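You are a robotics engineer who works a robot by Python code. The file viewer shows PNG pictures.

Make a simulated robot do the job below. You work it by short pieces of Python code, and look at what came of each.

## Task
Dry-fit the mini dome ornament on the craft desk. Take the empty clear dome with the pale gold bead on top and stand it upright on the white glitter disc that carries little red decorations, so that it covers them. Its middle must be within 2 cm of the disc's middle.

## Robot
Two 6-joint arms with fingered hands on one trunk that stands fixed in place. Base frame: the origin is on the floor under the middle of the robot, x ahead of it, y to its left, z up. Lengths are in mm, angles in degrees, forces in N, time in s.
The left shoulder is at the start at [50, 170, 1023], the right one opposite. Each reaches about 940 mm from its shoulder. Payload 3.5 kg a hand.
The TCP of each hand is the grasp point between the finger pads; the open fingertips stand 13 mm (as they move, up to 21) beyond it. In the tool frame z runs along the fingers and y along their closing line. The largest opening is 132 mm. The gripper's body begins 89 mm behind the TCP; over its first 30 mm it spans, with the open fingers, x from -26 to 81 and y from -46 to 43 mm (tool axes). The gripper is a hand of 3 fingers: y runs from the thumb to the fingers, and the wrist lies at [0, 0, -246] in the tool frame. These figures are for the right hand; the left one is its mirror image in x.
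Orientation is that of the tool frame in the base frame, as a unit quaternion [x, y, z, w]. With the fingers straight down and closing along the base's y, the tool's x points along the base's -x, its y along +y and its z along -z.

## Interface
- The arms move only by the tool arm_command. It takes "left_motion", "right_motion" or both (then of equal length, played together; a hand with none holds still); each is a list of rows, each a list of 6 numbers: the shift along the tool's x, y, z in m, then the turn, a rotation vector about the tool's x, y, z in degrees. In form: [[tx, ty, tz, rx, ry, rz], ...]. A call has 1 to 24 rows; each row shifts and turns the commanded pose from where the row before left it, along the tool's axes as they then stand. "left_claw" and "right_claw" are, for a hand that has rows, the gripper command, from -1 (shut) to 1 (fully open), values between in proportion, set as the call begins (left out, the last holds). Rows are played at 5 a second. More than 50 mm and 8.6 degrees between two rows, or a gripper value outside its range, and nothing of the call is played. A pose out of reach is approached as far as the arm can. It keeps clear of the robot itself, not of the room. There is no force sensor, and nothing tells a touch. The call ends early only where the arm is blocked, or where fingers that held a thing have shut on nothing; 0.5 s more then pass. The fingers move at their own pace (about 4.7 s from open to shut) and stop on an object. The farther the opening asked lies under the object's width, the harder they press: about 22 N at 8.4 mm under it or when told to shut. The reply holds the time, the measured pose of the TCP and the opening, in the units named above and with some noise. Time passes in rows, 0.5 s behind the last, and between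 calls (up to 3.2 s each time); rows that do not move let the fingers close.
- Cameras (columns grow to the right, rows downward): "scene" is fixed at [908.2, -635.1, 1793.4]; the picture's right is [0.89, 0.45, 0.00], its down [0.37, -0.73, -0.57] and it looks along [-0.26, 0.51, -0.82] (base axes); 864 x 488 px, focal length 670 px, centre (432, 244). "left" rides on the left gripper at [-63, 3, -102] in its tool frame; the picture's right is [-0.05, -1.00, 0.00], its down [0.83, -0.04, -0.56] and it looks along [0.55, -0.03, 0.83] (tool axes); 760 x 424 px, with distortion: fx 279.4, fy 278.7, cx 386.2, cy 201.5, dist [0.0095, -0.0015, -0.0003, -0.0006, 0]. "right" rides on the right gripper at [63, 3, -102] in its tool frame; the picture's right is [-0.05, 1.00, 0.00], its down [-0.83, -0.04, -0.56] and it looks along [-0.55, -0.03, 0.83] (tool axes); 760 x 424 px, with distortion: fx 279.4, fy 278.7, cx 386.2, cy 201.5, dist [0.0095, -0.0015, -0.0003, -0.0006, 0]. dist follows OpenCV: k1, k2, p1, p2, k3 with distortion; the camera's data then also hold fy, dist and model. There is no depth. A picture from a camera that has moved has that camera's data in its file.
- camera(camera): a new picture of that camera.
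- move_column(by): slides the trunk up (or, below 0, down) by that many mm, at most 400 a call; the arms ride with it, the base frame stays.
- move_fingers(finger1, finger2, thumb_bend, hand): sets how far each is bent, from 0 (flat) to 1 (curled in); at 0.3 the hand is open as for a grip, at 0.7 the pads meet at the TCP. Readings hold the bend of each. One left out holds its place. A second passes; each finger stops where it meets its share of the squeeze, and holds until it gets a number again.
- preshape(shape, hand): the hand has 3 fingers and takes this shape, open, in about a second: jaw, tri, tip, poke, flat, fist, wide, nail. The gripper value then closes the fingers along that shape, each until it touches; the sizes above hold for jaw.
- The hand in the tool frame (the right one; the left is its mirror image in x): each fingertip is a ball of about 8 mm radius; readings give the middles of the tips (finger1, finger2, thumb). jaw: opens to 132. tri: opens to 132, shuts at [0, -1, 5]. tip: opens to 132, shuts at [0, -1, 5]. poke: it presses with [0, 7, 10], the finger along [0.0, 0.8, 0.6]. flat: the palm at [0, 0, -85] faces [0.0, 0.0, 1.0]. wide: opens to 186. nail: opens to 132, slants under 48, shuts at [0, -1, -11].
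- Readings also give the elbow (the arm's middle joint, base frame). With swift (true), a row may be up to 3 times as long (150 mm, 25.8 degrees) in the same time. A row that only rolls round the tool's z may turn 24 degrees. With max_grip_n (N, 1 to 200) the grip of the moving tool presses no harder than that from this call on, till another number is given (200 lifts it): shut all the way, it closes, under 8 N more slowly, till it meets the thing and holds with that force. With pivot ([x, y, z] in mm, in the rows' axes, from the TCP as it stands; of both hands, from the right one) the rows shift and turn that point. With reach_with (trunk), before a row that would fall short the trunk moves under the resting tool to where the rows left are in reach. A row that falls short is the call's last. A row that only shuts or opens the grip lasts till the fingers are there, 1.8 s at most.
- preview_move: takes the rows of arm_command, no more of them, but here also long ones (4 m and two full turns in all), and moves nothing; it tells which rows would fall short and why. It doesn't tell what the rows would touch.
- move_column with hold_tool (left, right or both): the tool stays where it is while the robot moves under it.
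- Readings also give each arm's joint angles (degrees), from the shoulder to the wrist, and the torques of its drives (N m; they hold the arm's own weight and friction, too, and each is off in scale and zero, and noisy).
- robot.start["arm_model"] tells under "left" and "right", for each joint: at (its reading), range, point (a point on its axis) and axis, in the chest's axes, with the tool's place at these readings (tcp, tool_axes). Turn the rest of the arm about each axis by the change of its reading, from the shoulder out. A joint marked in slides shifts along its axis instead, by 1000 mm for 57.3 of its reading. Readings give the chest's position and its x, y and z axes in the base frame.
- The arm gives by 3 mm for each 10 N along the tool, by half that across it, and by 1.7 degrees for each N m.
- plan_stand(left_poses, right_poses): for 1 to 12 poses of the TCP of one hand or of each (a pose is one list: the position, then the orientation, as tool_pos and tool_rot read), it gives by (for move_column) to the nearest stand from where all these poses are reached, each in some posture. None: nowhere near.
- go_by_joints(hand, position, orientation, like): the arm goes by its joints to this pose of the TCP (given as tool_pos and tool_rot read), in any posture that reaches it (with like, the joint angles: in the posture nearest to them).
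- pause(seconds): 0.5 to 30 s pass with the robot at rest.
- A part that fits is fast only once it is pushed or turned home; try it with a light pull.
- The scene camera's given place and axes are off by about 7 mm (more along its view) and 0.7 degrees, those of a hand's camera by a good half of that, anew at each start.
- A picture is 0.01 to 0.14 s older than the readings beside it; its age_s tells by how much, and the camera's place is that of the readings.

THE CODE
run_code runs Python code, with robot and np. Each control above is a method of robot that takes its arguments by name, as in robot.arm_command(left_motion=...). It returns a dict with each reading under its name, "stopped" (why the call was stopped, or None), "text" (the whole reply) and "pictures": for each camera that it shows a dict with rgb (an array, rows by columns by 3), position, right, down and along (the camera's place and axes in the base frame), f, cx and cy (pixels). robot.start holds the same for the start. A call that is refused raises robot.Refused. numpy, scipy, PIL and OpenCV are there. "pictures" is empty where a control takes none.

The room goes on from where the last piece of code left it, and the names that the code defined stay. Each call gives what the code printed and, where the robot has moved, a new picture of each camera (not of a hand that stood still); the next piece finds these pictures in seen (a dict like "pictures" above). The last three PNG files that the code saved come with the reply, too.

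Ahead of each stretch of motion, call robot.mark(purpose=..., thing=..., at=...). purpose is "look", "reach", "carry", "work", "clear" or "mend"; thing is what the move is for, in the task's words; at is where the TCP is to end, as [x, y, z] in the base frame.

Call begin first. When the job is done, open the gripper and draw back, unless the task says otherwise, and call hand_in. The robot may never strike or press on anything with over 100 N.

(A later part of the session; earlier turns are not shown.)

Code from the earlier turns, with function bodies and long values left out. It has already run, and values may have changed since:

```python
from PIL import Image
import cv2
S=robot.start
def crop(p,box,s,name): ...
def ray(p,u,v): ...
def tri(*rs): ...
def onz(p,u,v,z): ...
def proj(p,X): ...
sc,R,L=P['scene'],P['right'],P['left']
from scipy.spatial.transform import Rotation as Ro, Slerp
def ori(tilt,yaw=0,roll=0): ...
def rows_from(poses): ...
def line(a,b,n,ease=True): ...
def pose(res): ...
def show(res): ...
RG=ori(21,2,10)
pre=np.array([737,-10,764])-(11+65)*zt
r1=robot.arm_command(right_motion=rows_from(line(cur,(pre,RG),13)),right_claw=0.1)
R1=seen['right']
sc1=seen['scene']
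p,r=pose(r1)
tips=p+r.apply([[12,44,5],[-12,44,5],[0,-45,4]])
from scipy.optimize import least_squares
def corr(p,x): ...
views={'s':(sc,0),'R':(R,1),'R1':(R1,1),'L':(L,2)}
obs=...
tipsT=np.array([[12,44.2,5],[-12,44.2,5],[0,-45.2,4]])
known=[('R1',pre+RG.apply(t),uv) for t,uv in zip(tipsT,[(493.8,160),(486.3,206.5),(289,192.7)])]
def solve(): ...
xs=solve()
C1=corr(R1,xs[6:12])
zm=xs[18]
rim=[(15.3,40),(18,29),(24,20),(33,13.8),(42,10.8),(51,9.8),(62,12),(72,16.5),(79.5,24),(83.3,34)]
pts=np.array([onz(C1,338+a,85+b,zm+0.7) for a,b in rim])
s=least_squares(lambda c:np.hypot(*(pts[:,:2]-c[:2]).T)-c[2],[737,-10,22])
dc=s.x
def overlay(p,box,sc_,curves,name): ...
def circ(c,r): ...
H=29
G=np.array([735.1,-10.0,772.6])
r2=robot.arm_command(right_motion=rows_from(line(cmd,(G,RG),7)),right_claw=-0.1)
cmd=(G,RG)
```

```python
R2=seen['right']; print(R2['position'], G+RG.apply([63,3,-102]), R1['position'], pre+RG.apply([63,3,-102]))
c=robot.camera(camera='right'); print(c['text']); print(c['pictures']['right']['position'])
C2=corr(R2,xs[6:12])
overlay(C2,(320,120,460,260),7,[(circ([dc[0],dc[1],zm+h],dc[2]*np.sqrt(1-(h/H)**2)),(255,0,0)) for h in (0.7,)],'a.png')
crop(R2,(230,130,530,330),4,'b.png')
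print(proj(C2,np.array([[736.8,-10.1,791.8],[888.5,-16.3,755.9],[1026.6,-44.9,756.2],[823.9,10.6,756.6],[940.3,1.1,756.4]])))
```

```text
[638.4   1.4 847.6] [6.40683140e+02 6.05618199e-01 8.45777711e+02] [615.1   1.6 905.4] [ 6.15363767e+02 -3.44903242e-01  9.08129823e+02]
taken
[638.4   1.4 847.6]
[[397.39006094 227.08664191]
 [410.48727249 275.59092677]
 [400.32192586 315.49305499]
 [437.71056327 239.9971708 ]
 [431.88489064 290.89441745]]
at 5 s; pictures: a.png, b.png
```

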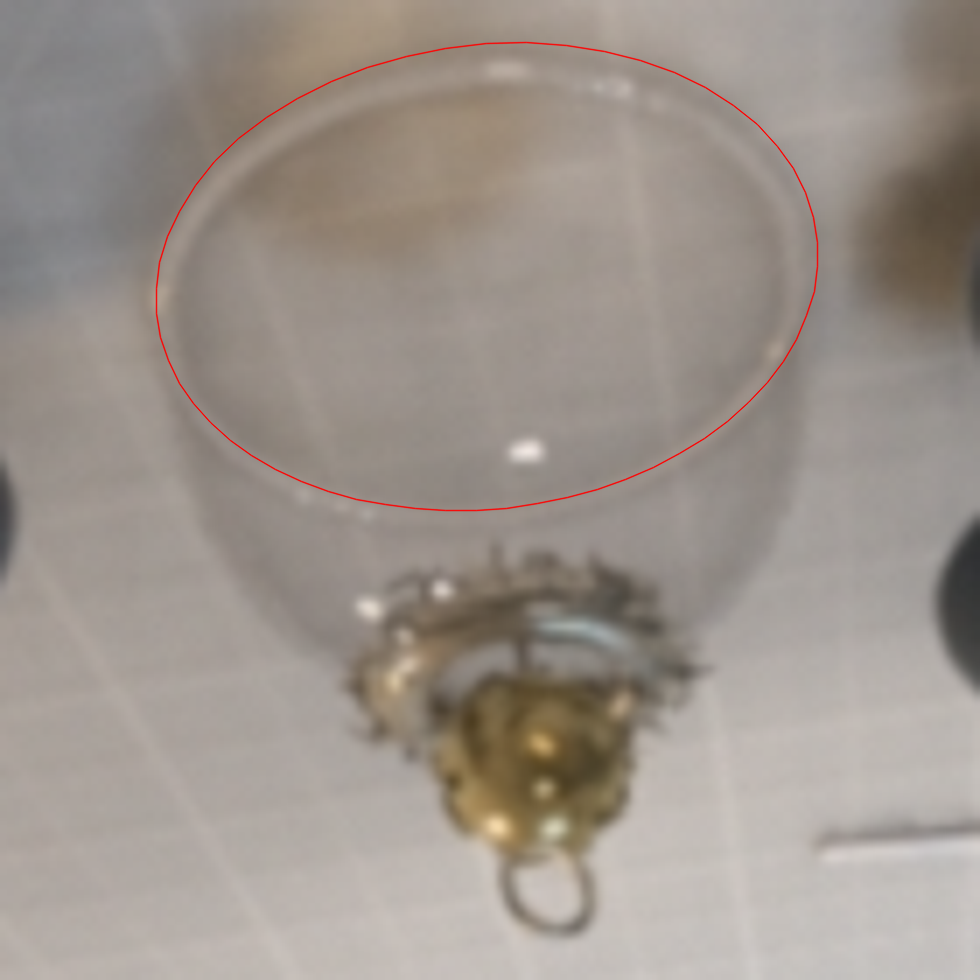

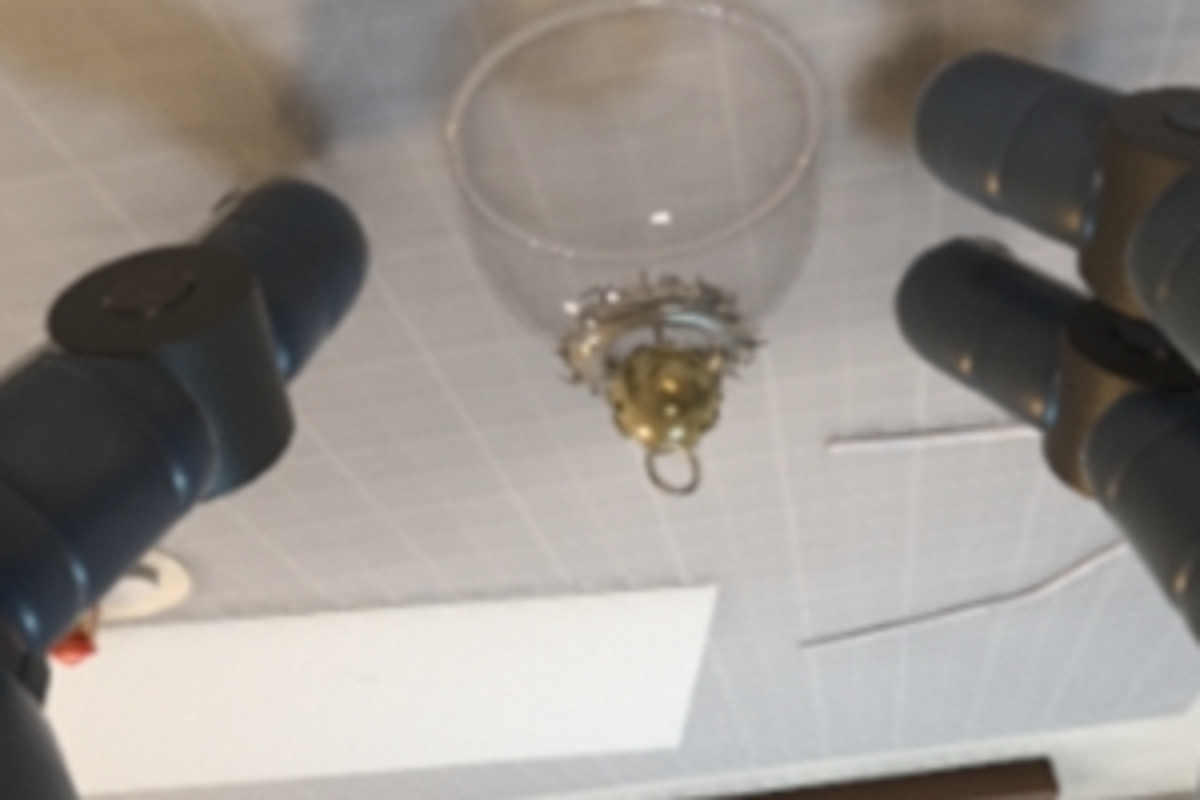

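```python
print(c.keys())
def camM(p): return np.stack([p['right'],p['down'],p['along']],1)
p0,r0=pose(S)
Mct=r0.inv().as_matrix()@camM(R); tct=r0.inv().apply(R['position']-p0); print(tct,Mct.round(4))
def tool_of(p):
    r=Ro.from_matrix(camM(p)@Mct.T); return p['position']-r.apply(tct),r
for q in (R1,R2):
    a,b=tool_of(q); print(a.round(1),(RG.inv()*b).as_rotvec(degrees=True).round(2))
print(pre,G)
views['R2']=(R2,1)
obs['p1'][0]['R2']=(230+718/4,130+585/4); obs['p2'][0]['R2']=(230+680/4,130+746/4)
obs['w1'][0]['R2']=(230+828/4,130+443/4); obs['w2'][0]['R2']=(230+801/4,130+647/4)
obs['bead'][0]['R2']=(320+535/7,120+765/7)
a,b=tool_of(R1)
known=[('R1',a+b.apply(t),uv) for t,uv in zip(tipsT,[(493.8,160),(486.3,206.5),(289,192.7)])]
a,b=tool_of(R2)
known+=[('R2',a+b.apply(t),uv) for t,uv in zip([[12,37.7,4.7],[-12,37.7,4.7],[0,-38.7,3.7]],[(230+917/4+19.8,161.5),(230+896/4+17.9,206.3),(230+369/4-18.8,193)])]
xs=solve(); zm=xs[18]
C1=corr(R1,xs[6:12]);C2=corr(R2,xs[6:12])
pts=np.array([onz(C1,338+a,85+b,zm+0.7) for a,b in rim])
dc=least_squares(lambda c:np.hypot(*(pts[:,:2]-c[:2]).T)-c[2],[737,-10,22]).x; print(dc)
overlay(C2,(320,120,460,260),7,[(circ([dc[0],dc[1],zm+0.7],dc[2]),(255,0,0))],'a.png')
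```

```text
dict_keys(['stopped', 'text', 'taken', 'pictures'])
[  63.5954726     5.3        -102.32739547] [[-5.320e-02 -8.317e-01 -5.526e-01]
 [ 9.986e-01 -4.400e-02 -2.990e-02]
 [ 6.000e-04 -5.535e-01  8.328e-01]]
[709.9 -11.  831.9] [-0.1   0.05 -0.14]
[733.3 -11.5 774.2] [ 0.01 -0.03 -0.11]
[709.78062725 -10.95052144 834.95211241] [735.1 -10.  772.6]
cost 11.842072711593765 48
[[ 0.27 -2.48 -4.89  0.04 -0.08  0.06]
 [-3.16 -0.31 -0.31  0.04 -0.13 -0.01]
 [ 2.2   1.26 -0.05 -0.1   0.18  0.08]] z 754.1 0.8
disc [ 829.7 -142.   755.4] [1.4 1.  0.9]
p1 [887.2 -17.1 754.3] [1.4 0.6 0.8]
p2 [1025.5  -45.5  754.8] [1.7 0.8 0.8]
p3 [ 842.8 -228.6  754.4] [1.5 1.  0.9]
mat [623.2 124.4 753.8] [1.2 1.4 0.9]
w1 [822.6   9.9 755. ] [1.3 0.4 0.8]
w2 [ 9.390e+02 -2.000e-01  7.548e+02] [1.6 0.6 0.8]
bead [735.4 -10.5 790.6] [1.2 0.3 0.9]
red [918.3 304.2 791.7] [1.9 1.7 1.1]
green [1123.4 -169.4  789.1] [1.8 1.2 1.5]
[735.56466311 -10.26089037  22.58882207]
at 5 s; pictures: a.png
```

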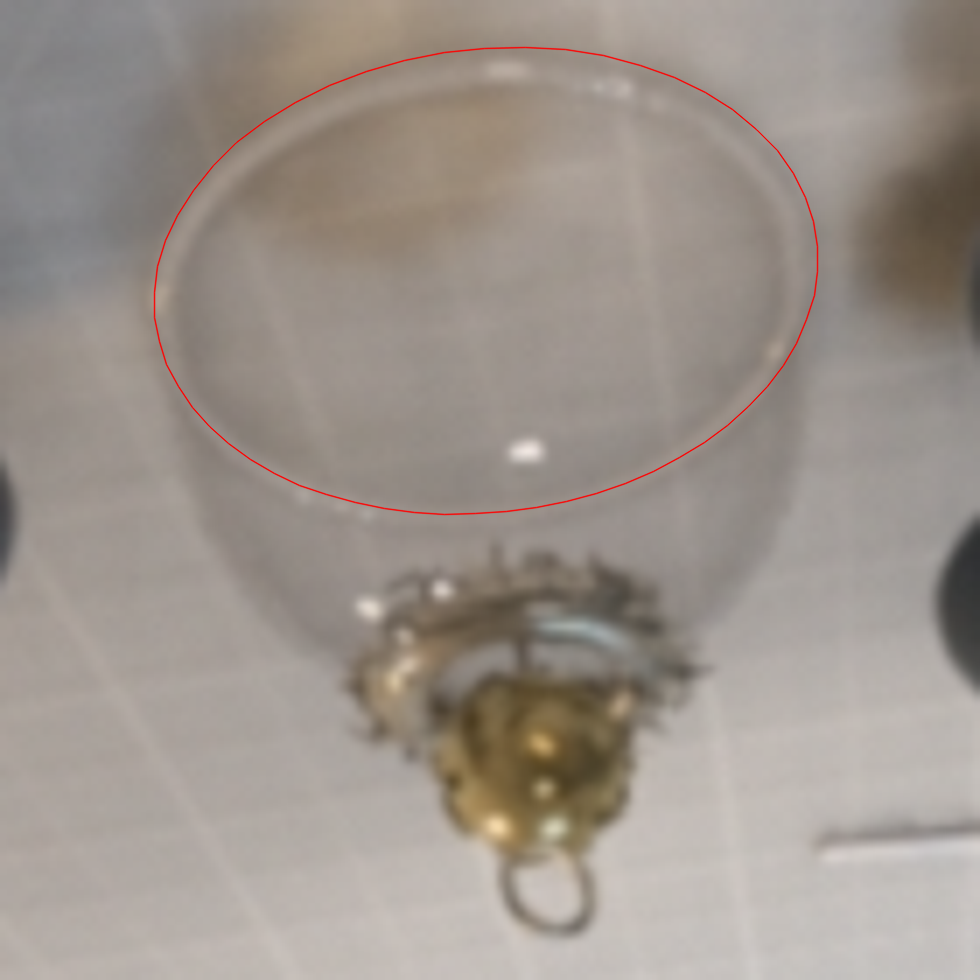

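```python
def shift(d,r=RG): return [*map(float,r.inv().apply(np.array(d,float))/1000),0.,0.,0.]
Z=[0.]*6
robot.mark(purpose='reach',thing='clear dome with the pale gold bead',at=[734,-10.5,771])
r3=robot.arm_command(right_motion=[shift([0.9,0.7,-2.5]),Z,Z,Z],right_claw=-1,max_grip_n=5)
show(r3)
```

```text
None 
clock: 6.8 
right_tool_pos: [735.0, -8.5, 770.4] 
right_tool_rot: [0.068, 0.981, 0.019, 0.181] 
right_width: 33.0 
right_shape: jaw 
right_bend: [0.59, 0.6, 0.6] 
right_fingertips: [[12.8, 26.0, 6.1], [-11.2, 24.2, 5.4], [0.1, -27.1, 5.3]] 
right_joint angles: [-14.8, 88.1, 0.0, 11.3, -4.8, -67.7, -66.2] 
right_joint torques: [-0.38, 14.89, -0.66, -1.47, -0.08, 0.23, 0.04] 
right_elbow: [551.6, -36.7, 1004.4] 
chest position: [0.4, -0.2, 1022.3]
tips [[728.6, 19.1, 761.8], [750.4, 14.0, 770.8], [733.4, -35.2, 763.7]]
at 7 s; pictures: scene, right
```

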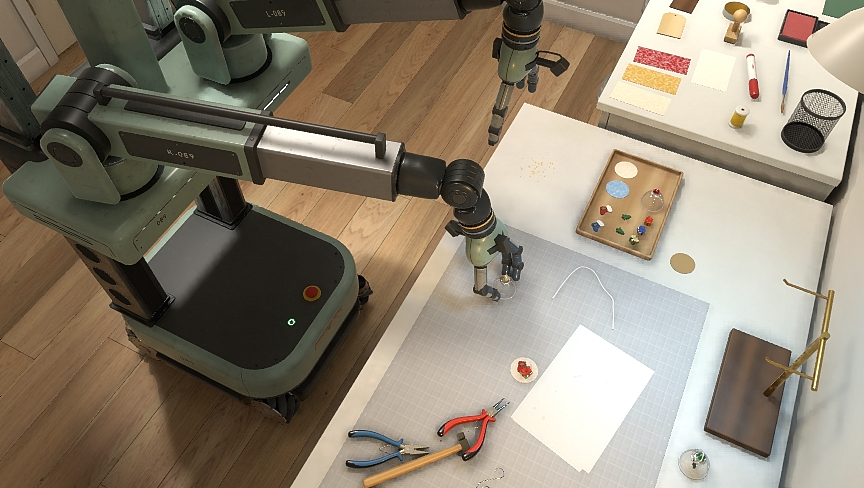

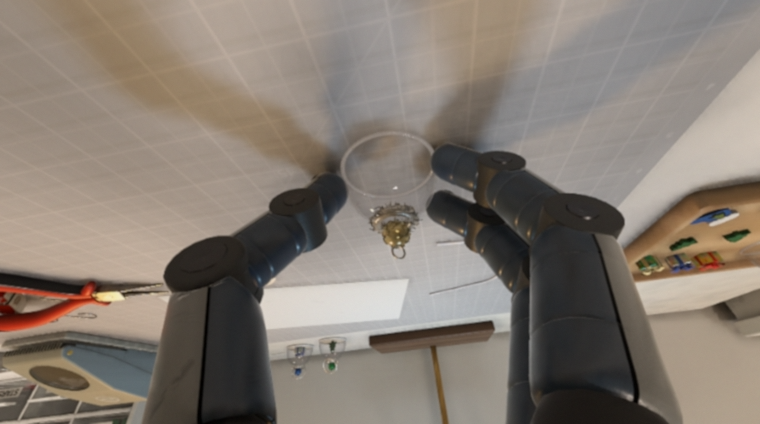

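```python
R3=seen['right']
robot.mark(purpose='carry',thing='clear dome with the pale gold bead',at=[734.5,-10,801])
r4=robot.arm_command(right_motion=[shift([0,0,d]) for d in (2,5,8,8,7)])
show(r4)
R4=robot.camera(camera='right')['pictures']['right']
crop(R3,(310,115,470,275),6,'a.png');crop(R4,(310,115,470,275),6,'b.png')
print(tool_of(R3)[0],tool_of(R4)[0])
```

```text
None 
clock: 8.3 
right_tool_pos: [734.4, -7.4, 800.2] 
right_tool_rot: [0.068, 0.981, 0.019, 0.18] 
right_width: 32.2 
right_shape: jaw 
right_bend: [0.6, 0.6, 0.6] 
right_fingertips: [[12.2, 25.3, 5.5], [-11.6, 23.5, 5.3], [0.1, -25.2, 4.2]] 
right_joint angles: [-14.9, 90.8, 0.0, 11.3, -4.8, -70.4, -66.4] 
right_joint torques: [-0.67, 15.87, -0.41, 0.71, -0.11, 0.21, 0.04] 
right_elbow: [548.9, -37.2, 1029.4] 
chest position: [0.4, -0.2, 1022.2]
tips [[728.3, 19.4, 792.3], [750.0, 14.3, 800.8], [732.6, -32.3, 794.7]]
[733.58560592 -10.62736412 771.88185409] [735.20424402  -8.50167827 799.75483212]
at 8 s; pictures: scene, right, a.png, b.png
```

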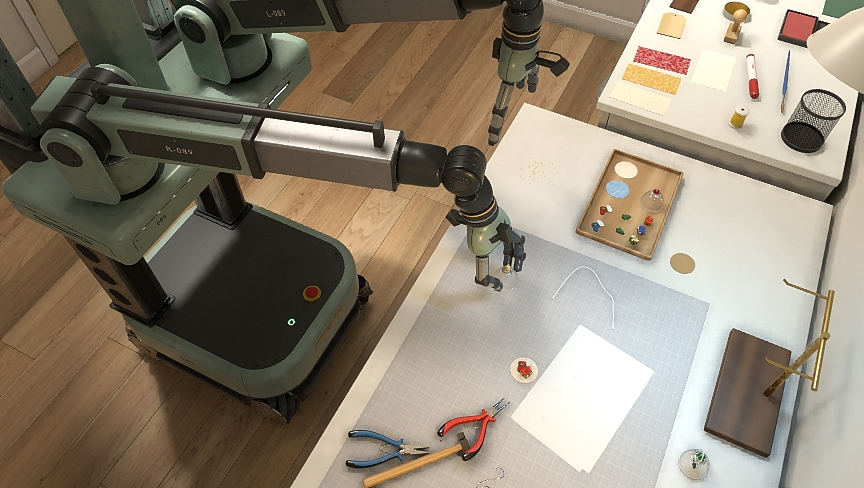

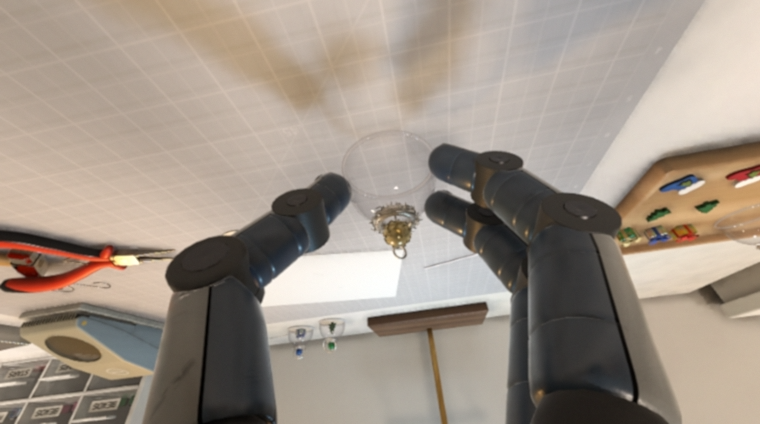

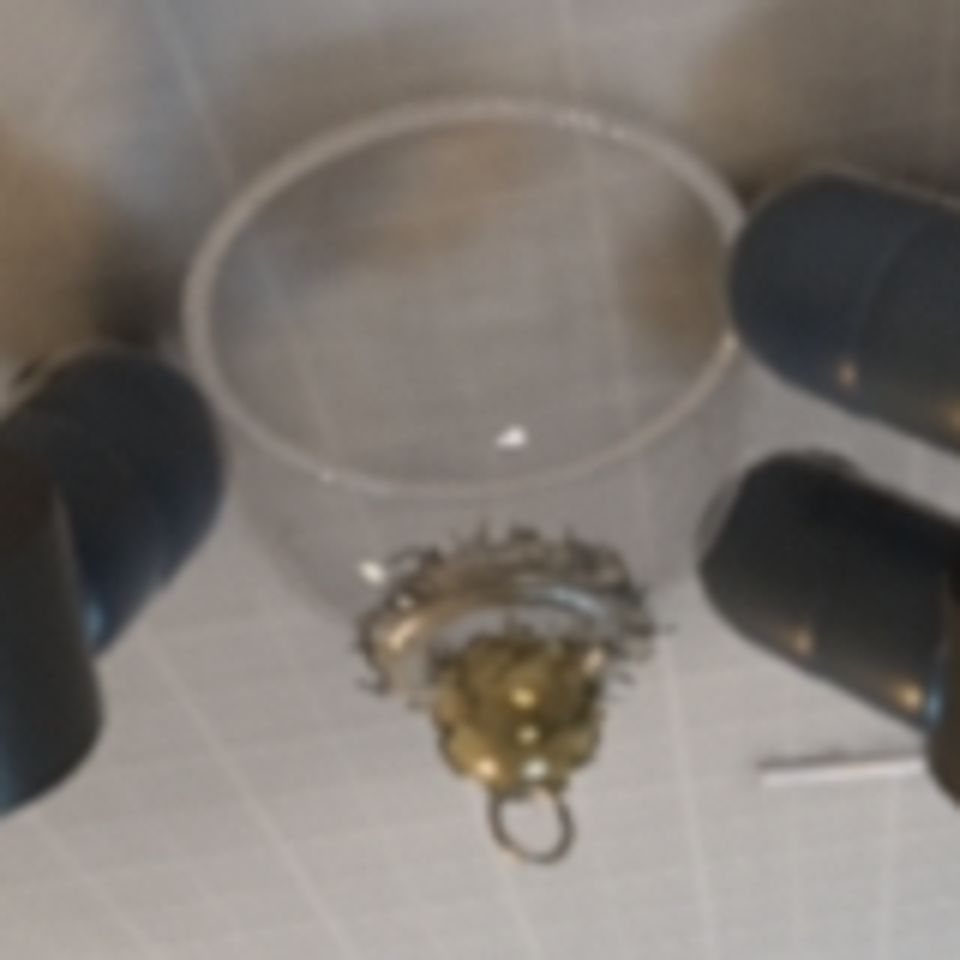

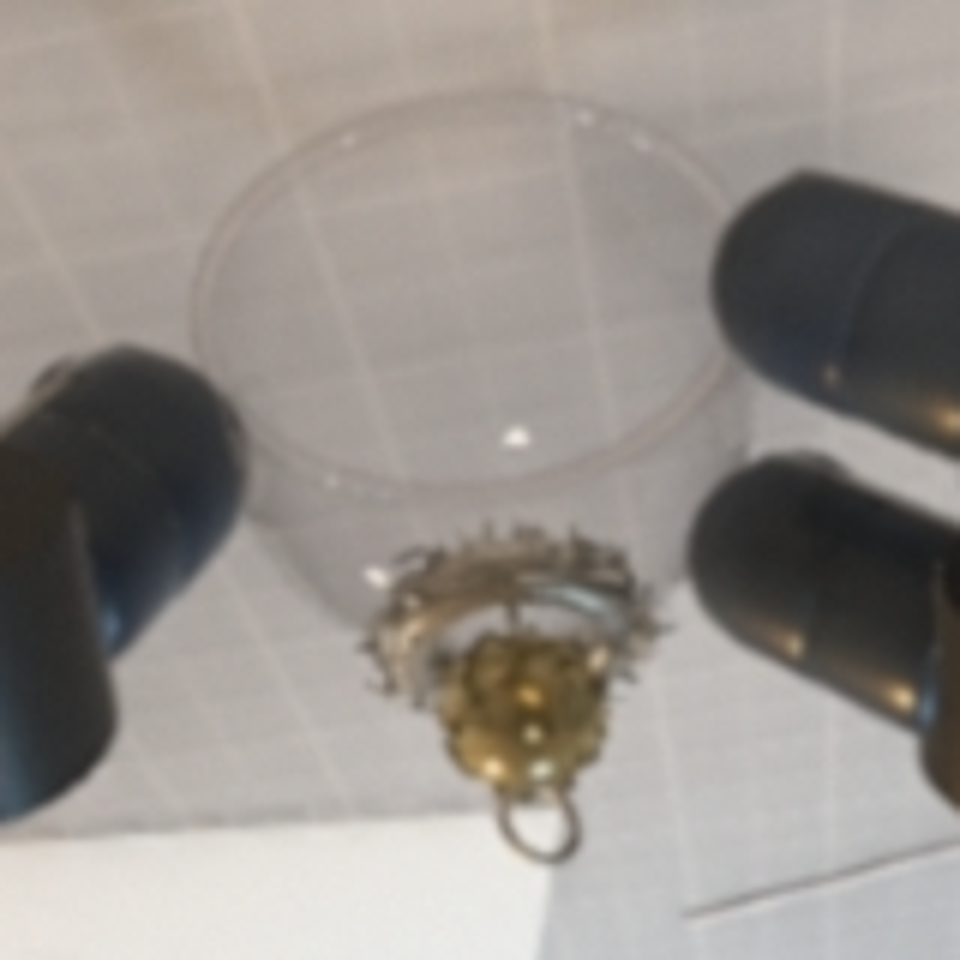

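```python
print('deco top',tri(ray(corr(R2,xs[6:12]),230+72/4,130+655/4),ray(corr(sc,xs[:6]),470+390/7,255+808/7)))
a=np.array([734.8,-8.3,800.2]); b=np.array([828.5,-141.5,803])
path=line((a,RG),(b,RG),10)
path=[(p+[0,0,8*np.sin(np.pi*i/10)],r) for i,(p,r) in enumerate(path)]
rows=rows_from(path)
pv=robot.preview_move(right_motion=rows+[shift([0,0,-32])]); print(pv['text'])
if 'every row is in reach' in pv['text']:
    robot.mark(purpose='carry',thing='clear dome, to the white glitter disc with red decorations',at=b.tolist())
    r5=robot.arm_command(right_motion=rows); show(r5)
    R5=robot.camera(camera='right')['pictures']['right']; print(tool_of(R5)[0])
    crop(R5,(300,70,470,270),6,'a.png')
```

```text
deco top (array([ 835.5, -144.9,  767.4]), [3.4, 3.4])
every row is in reach
right fingertips at the last pose, as now bent (base frame): [[823.0, -116.0, 763.0], [845.0, -120.0, 772.0], [827.0, -167.0, 766.0]]
None 
clock: 10.7 
right_tool_pos: [829.8, -142.8, 802.7] 
right_tool_rot: [0.068, 0.981, 0.019, 0.18] 
right_width: 32.2 
right_shape: jaw 
right_bend: [0.6, 0.6, 0.6] 
right_fingertips: [[12.2, 25.3, 5.5], [-11.6, 23.5, 5.3], [0.1, -25.2, 4.2]] 
right_joint angles: [-2.0, 90.9, 0.0, 15.6, 0.1, -70.1, -80.1] 
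right_joint torques: [0.0, 16.4, -0.6, -0.11, -0.06, 0.41, -0.02] 
right_elbow: [642.9, -148.4, 1033.7] 
chest position: [0.6, -0.4, 1022.3]
tips [[823.7, -116.0, 794.8], [845.4, -121.1, 803.3], [828.0, -167.7, 797.2]]
[ 831.57373284 -143.10436495  803.52783361]
at 11 s; pictures: scene, right, a.png
```

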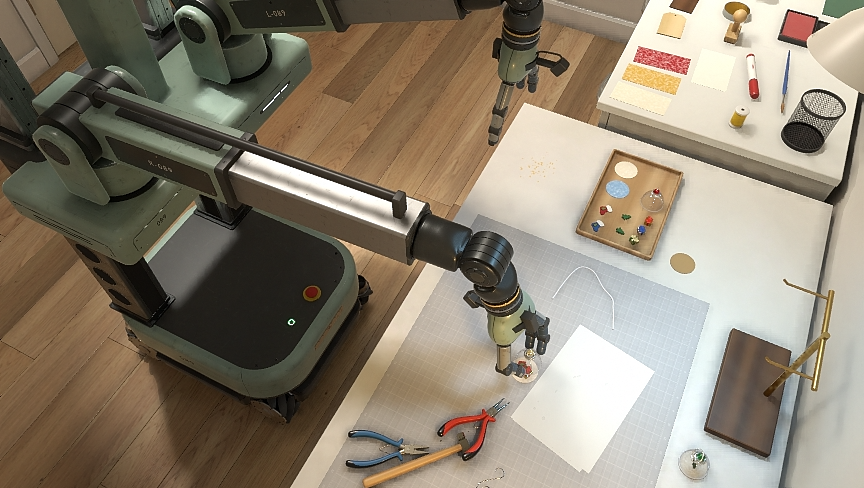

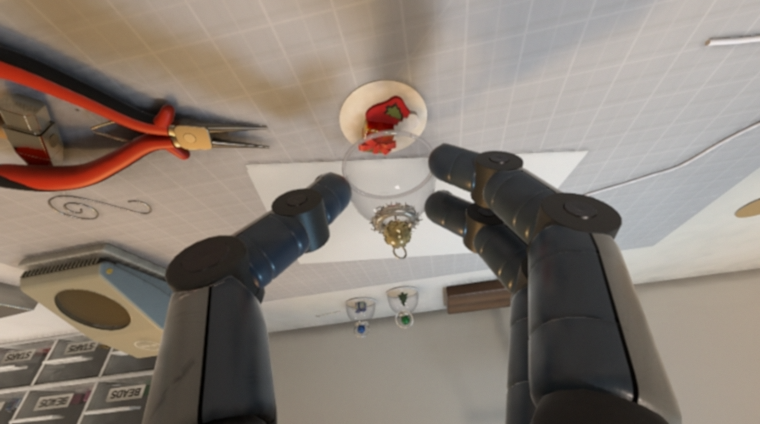

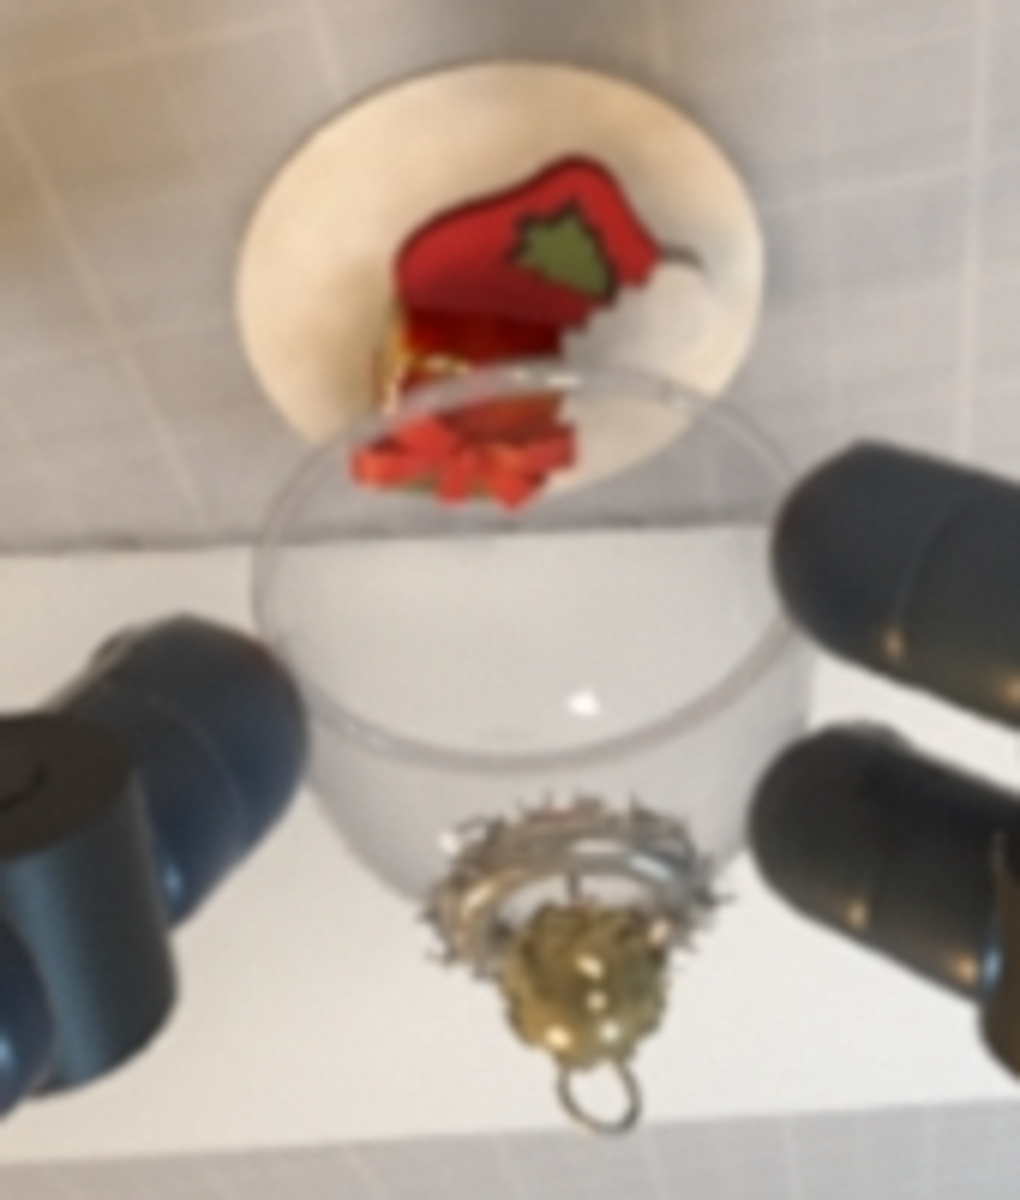

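```python
views['R5']=(R5,1)
obs['p1'][0]['R5']=(588,151); obs['p3'][0]['R5']=(246.5,165); obs['w1'][0]['R5']=(706.5,43)
xs=solve(); zm=xs[18]
C5=corr(R5,xs[6:12])
dpx=[(237,300),(255,220),(310,140),(400,82),(520,60),(620,78),(700,130),(750,200),(765,270),(745,350),(255,380),(300,440),(620,468)]
rpx=[(252,600),(275,510),(335,440),(450,375),(570,357),(680,380),(760,425),(275,670),(350,738),(490,775),(620,752),(740,682)]
def fit(C,px,z,o=(300,70),s=6):
    pts=np.array([onz(C,o[0]+a/s,o[1]+b/s,z) for a,b in px])
    f=least_squares(lambda c:np.hypot(*(pts[:,:2]-c[:2]).T)-c[2],[*pts[:,:2].mean(0),22]); return f.x.round(1),f.fun.std().round(2)
for z in (754,755,756,757): print('disc',z,fit(C5,dpx,z))
for z in (784,785,786,787,788): print('dome',z,fit(C5,rpx,z), onz(C5,300+586/6,70+983/6,z+35.8).round(1))
Cs=corr(sc,xs[:6]); print('scene disc',fit(Cs,[(283,800),(300,745),(375,715),(445,742),(478,810),(455,870),(385,896),(310,865)],zm+1.3,(470,255),7))
```

```text
cost 14.08830209372249 54
[[ 0.75 -1.56 -5.06  0.07 -0.08  0.04]
 [-3.2  -0.28 -0.46  0.05 -0.13 -0.  ]
 [ 1.86  1.08 -0.03 -0.09  0.15  0.07]] z 753.7 0.6
disc [ 830.3 -141.9  755.1] [1.1 0.9 0.8]
p1 [887.1 -16.9 754.1] [0.9 0.5 0.6]
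p2 [1026.1  -45.5  754.5] [1.3 0.7 0.7]
p3 [ 843.8 -228.3  754. ] [0.8 0.6 0.7]
mat [623.4 124.9 753.5] [1.  1.2 0.8]
w1 [824.1   9.9 754.4] [0.7 0.4 0.6]
w2 [ 9.396e+02 -2.000e-01  7.546e+02] [1.3 0.6 0.7]
bead [735.7 -10.5 790.4] [1.1 0.3 0.8]
red [918.7 304.7 791.6] [1.6 1.6 1. ]
green [1124.  -169.4  789. ] [1.5 1.  1.2]
disc 754 (array([ 831.9, -142.2,   23.5]), np.float64(0.24))
disc 755 (array([ 831.2, -142.1,   23.3]), np.float64(0.24))
disc 756 (array([ 830.4, -142. ,   23.2]), np.float64(0.24))
disc 757 (array([ 829.6, -142. ,   23. ]), np.float64(0.24))
dome 784 (array([ 837. , -142.5,   23.6]), np.float64(0.66)) [ 838.  -142.4  819.8]
dome 785 (array([ 835.9, -142.4,   23.3]), np.float64(0.66)) [ 836.2 -142.2  820.8]
dome 786 (array([ 834.8, -142.3,   23.1]), np.float64(0.65)) [ 834.4 -142.   821.8]
dome 787 (array([ 833.7, -142.2,   22.8]), np.float64(0.64)) [ 832.6 -141.9  822.8]
dome 788 (array([ 832.6, -142.1,   22.6]), np.float64(0.64)) [ 830.8 -141.7  823.8]
scene disc (array([ 830.6, -142.3,   23.6]), np.float64(0.18))
at 11 s; pictures: none, as the robot has not moved
```

```python
robot.mark(purpose='carry',thing='clear dome, onto the white glitter disc',at=[828,-142.5,772.5])
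r6=robot.arm_command(right_motion=[shift(d) for d in ([-1.2,0,-3],[-1.2,0,-6],[-0.4,0,-6],[0,0,-5],[0,0,-4],[0,0,-2])]); show(r6)
R6=robot.camera(camera='right')['pictures']['right']; print(tool_of(R6)[0])
crop(R6,(310,100,470,270),7,'a.png')
```

```text
None 
clock: 12.3 
right_tool_pos: [827.4, -141.6, 776.1] 
right_tool_rot: [0.068, 0.981, 0.019, 0.181] 
right_width: 32.2 
right_shape: jaw 
right_bend: [0.6, 0.6, 0.6] 
right_fingertips: [[12.2, 25.3, 5.5], [-11.6, 23.5, 5.3], [0.1, -25.2, 4.2]] 
right_joint angles: [-2.1, 88.8, 0.0, 15.4, 0.0, -67.9, -80.0] 
right_joint torques: [-0.43, 16.69, -0.56, -1.08, 0.04, 0.37, 0.02] 
right_elbow: [638.5, -149.4, 1010.3] 
chest position: [0.6, -0.4, 1022.3]
tips [[821.3, -114.8, 768.2], [843.0, -119.9, 776.7], [825.6, -166.5, 770.6]]
[ 826.82822243 -143.38573327  777.68303736]
at 12 s; pictures: scene, right, a.png
```

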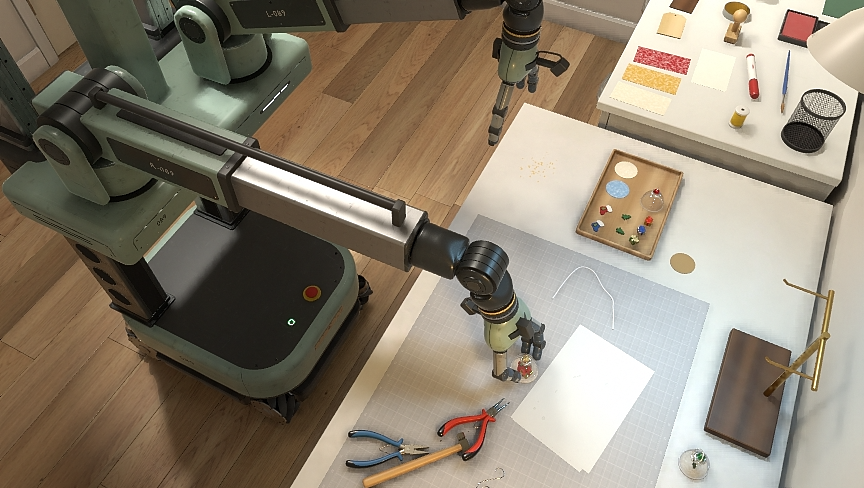

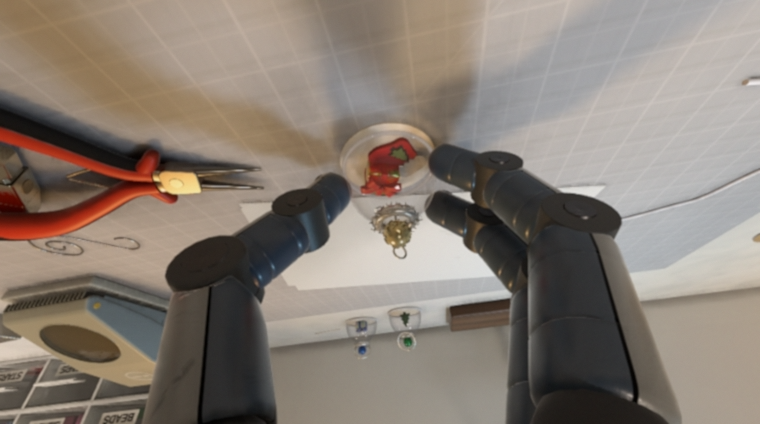

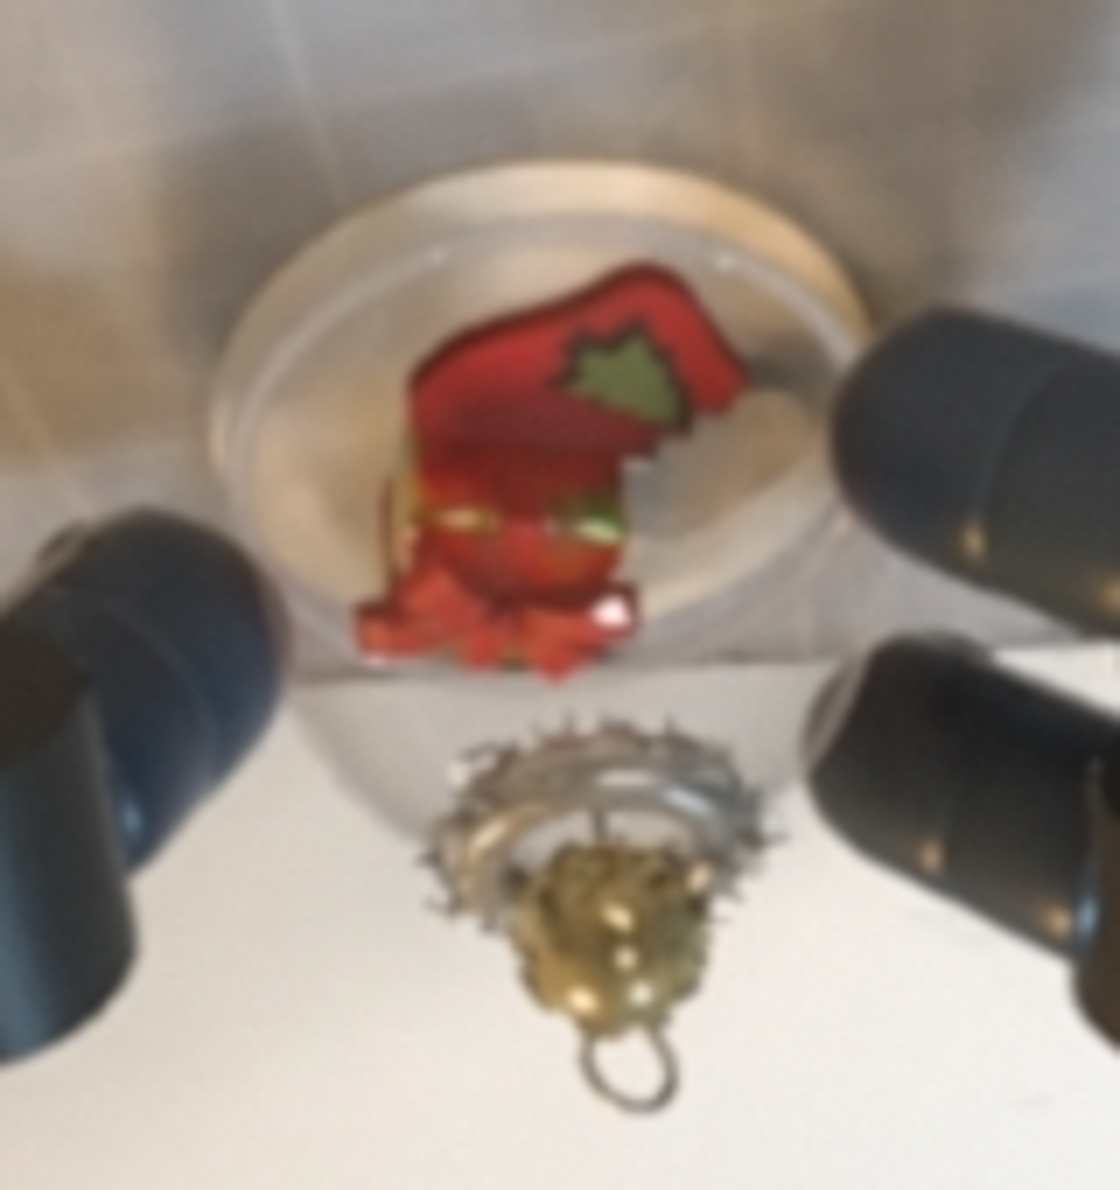

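```python
C6=corr(R6,xs[6:12])
d6=[(209,440),(228,350),(290,265),(400,195),(560,158),(680,168),(790,222),(855,295),(700,598)]
for z in (754,755,756): print('disc',z,fit(C6,d6,z,(310,100),7))
zt6=tool_of(R6)[0][2]
for dz in (-1,0,1):
    z=zt6-17+dz; print('dome',z,fit(C6,rpx,z),onz(C6,310+613/7,100+940/7,z+35.8).round(1))
```

```text
disc 754 (array([ 831.2, -142.8,   23.4]), np.float64(0.19))
disc 755 (array([ 830.1, -142.7,   23.2]), np.float64(0.18))
disc 756 (array([ 829.1, -142.7,   23. ]), np.float64(0.18))
dome 759.6830373627956 (array([ 830.6, -142.6,   23.2]), np.float64(0.65)) [ 830.9 -142.5  795.5]
dome 760.6830373627956 (array([ 829.5, -142.5,   22.9]), np.float64(0.64)) [ 829.1 -142.3  796.5]
dome 761.6830373627956 (array([ 828.4, -142.4,   22.7]), np.float64(0.63)) [ 827.3 -142.2  797.5]
at 12 s; pictures: none, as the robot has not moved
```

```python
robot.mark(purpose='carry',thing='clear dome, onto the white glitter disc',at=[827.7,-142.5,772.2])
r7=robot.arm_command(right_motion=[shift(d) for d in ([0.3,-0.1,-2.3],[0.2,-0.1,-1.6],[0,0,-0.9])]); show(r7)
R7=robot.camera(camera='right')['pictures']['right']; print(tool_of(R7)[0])
crop(R7,(310,100,470,270),7,'a.png')
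```

```text
None 
clock: 13.2 
right_tool_pos: [826.2, -142.4, 773.0] 
right_tool_rot: [0.068, 0.981, 0.019, 0.181] 
right_width: 32.2 
right_shape: jaw 
right_bend: [0.6, 0.6, 0.6] 
right_fingertips: [[12.2, 25.3, 5.5], [-11.6, 23.5, 5.3], [0.1, -25.2, 4.2]] 
right_joint angles: [-2.0, 88.5, 0.0, 15.4, 0.0, -67.5, -80.0] 
right_joint torques: [-0.61, 16.4, -0.49, -0.26, -0.01, 0.38, 0.07] 
right_elbow: [637.1, -148.0, 1007.8] 
chest position: [0.6, -0.3, 1022.3]
tips [[820.1, -115.6, 765.1], [841.8, -120.7, 773.6], [824.4, -167.3, 767.5]]
[ 826.84787346 -143.4690424   773.69379597]
at 13 s; pictures: scene, right, a.png
```

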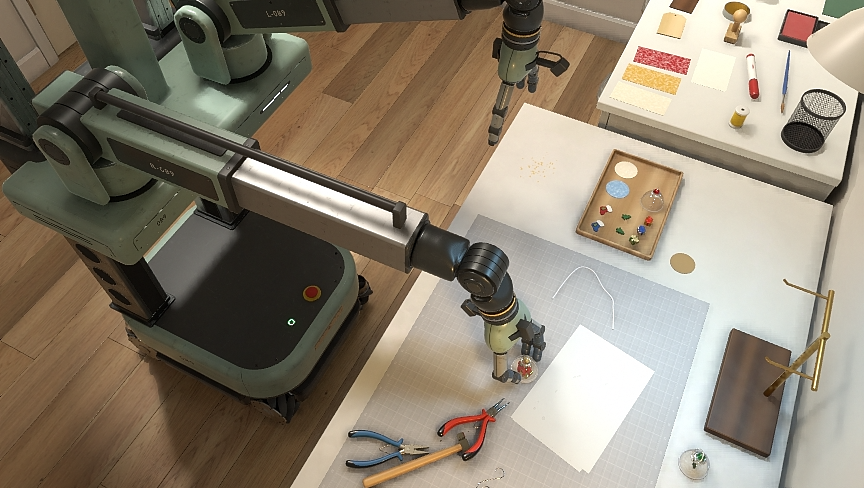

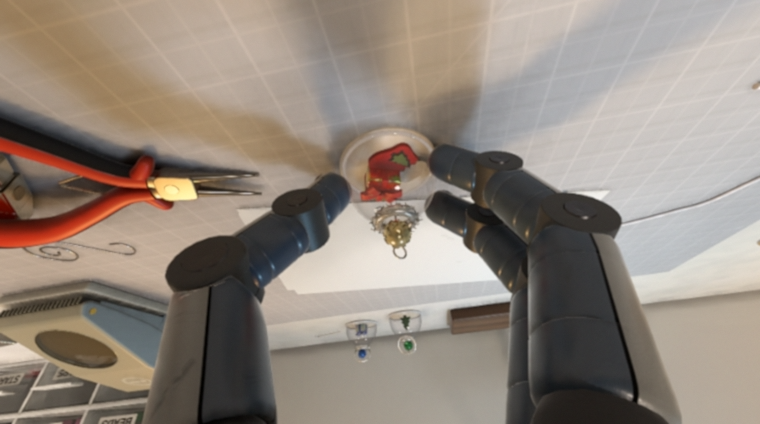

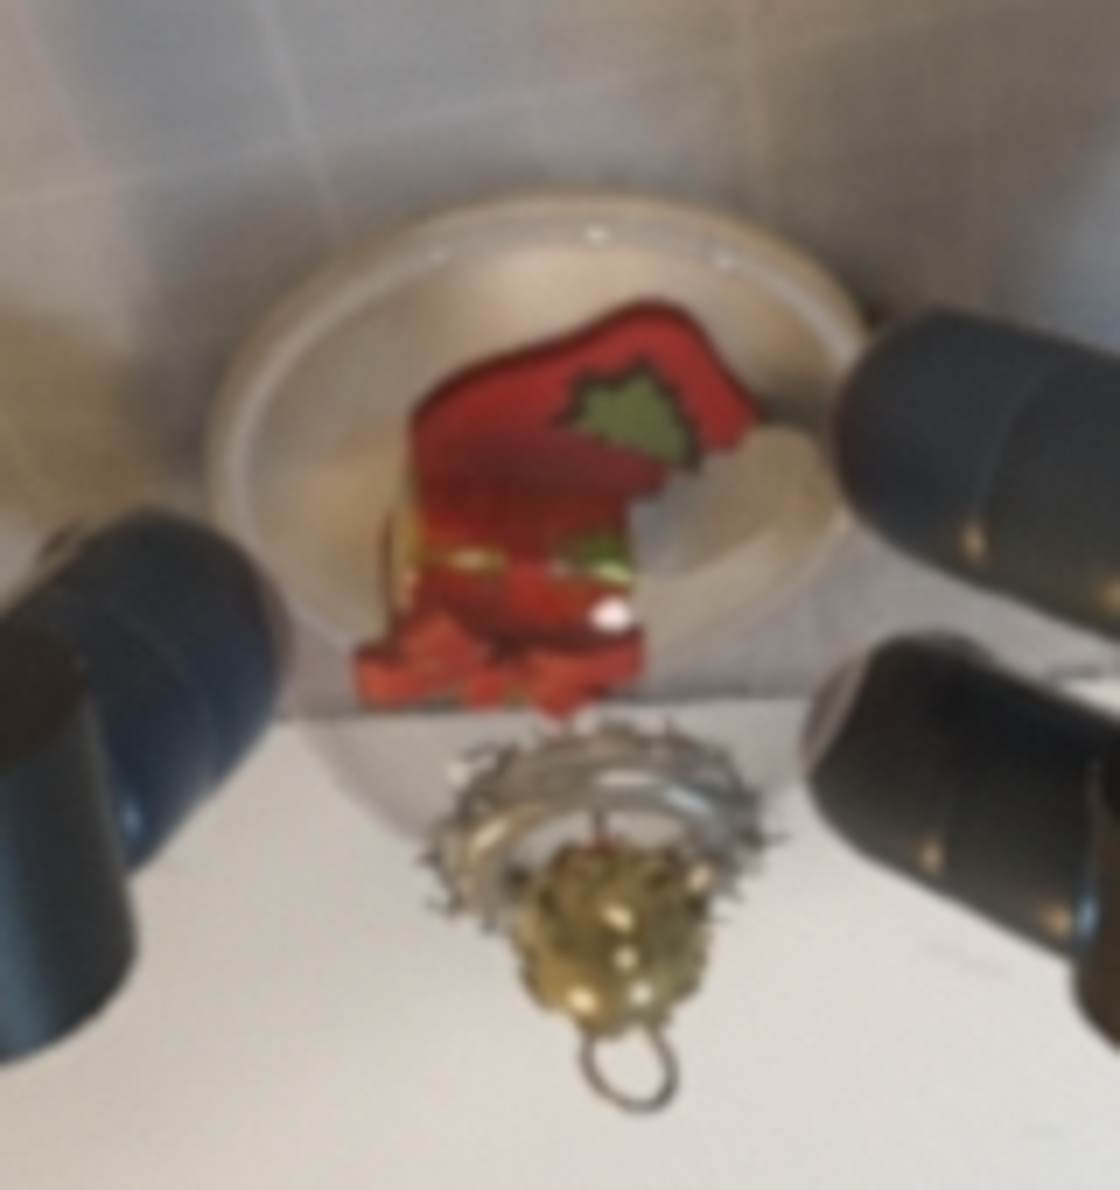

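```python
r8=robot.arm_command(right_motion=[shift([0.3,0,-1.0])]); print(r8['right_tool_pos'],r8['stopped'])
robot.mark(purpose='clear',thing='clear dome on the white glitter disc',at=[765,-145,902])
r9=robot.arm_command(right_motion=[Z],right_claw=0.0); show(r9)
if r9['right_width']>56:
    a=np.array(r9['right_tool_pos']); b=np.array([765,-145,902.]); m=a+[-12,0,70]
    ts=np.linspace(0,1,9); ts=ts*ts*(3-2*ts)
    r10=robot.arm_command(right_motion=rows_from([((1-t)**2*a+2*t*(1-t)*m+t*t*b,RG) for t in ts]),right_claw=1.0); show(r10)
    R10=robot.camera(camera='right')['pictures']['right']; s10=robot.camera(camera='scene')['pictures']['scene']
    u,v=proj(corr(R10,xs[6:12]),np.array([830.,-142,770]))[0].astype(int); print(u,v)
    crop(R10,(u-45,v-45,u+45,v+45),11,'a.png'); crop(s10,(500,342,550,392),16,'b.png')
```

```text
[827.7, -143.1, 772.5] None
None 
clock: 14.9 
right_tool_pos: [828.2, -142.5, 771.0] 
right_tool_rot: [0.068, 0.981, 0.019, 0.179] 
right_width: 65.8 
right_shape: jaw 
right_bend: [0.5, 0.5, 0.5] 
right_fingertips: [[11.9, 40.8, 5.5], [-11.4, 41.1, 4.9], [-0.2, -41.0, 3.6]] 
right_joint angles: [-2.0, 88.3, 0.0, 15.5, 0.1, -67.4, -80.1] 
right_joint torques: [-0.89, 17.04, -0.57, -1.07, -0.02, 0.3, 0.06] 
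right_elbow: [638.7, -149.3, 1005.4] 
chest position: [0.6, -0.3, 1022.3]
tips [[824.3, -100.4, 764.2], [845.7, -103.3, 772.9], [824.5, -183.1, 765.2]]
None 
clock: 17.0 
right_tool_pos: [763.9, -143.5, 902.3] 
right_tool_rot: [0.068, 0.981, 0.019, 0.181] 
right_width: 131.8 
right_shape: jaw 
right_bend: [0.3, 0.3, 0.3] 
right_fingertips: [[12.1, 74.1, 5.3], [-11.7, 73.6, 5.1], [0.9, -74.7, 4.4]] 
right_joint angles: [-2.1, 100.0, 0.0, 12.4, 0.0, -79.0, -80.0] 
right_joint torques: [-0.6, 15.83, -0.44, 3.93, -0.05, 0.18, 0.01] 
right_elbow: [577.5, -152.7, 1115.1] 
chest position: [0.5, -0.3, 1022.2]
tips [[764.0, -68.4, 897.7], [785.9, -72.2, 906.2], [755.2, -217.3, 893.3]]
392 119
at 17 s; pictures: scene, right, a.png, b.png
```

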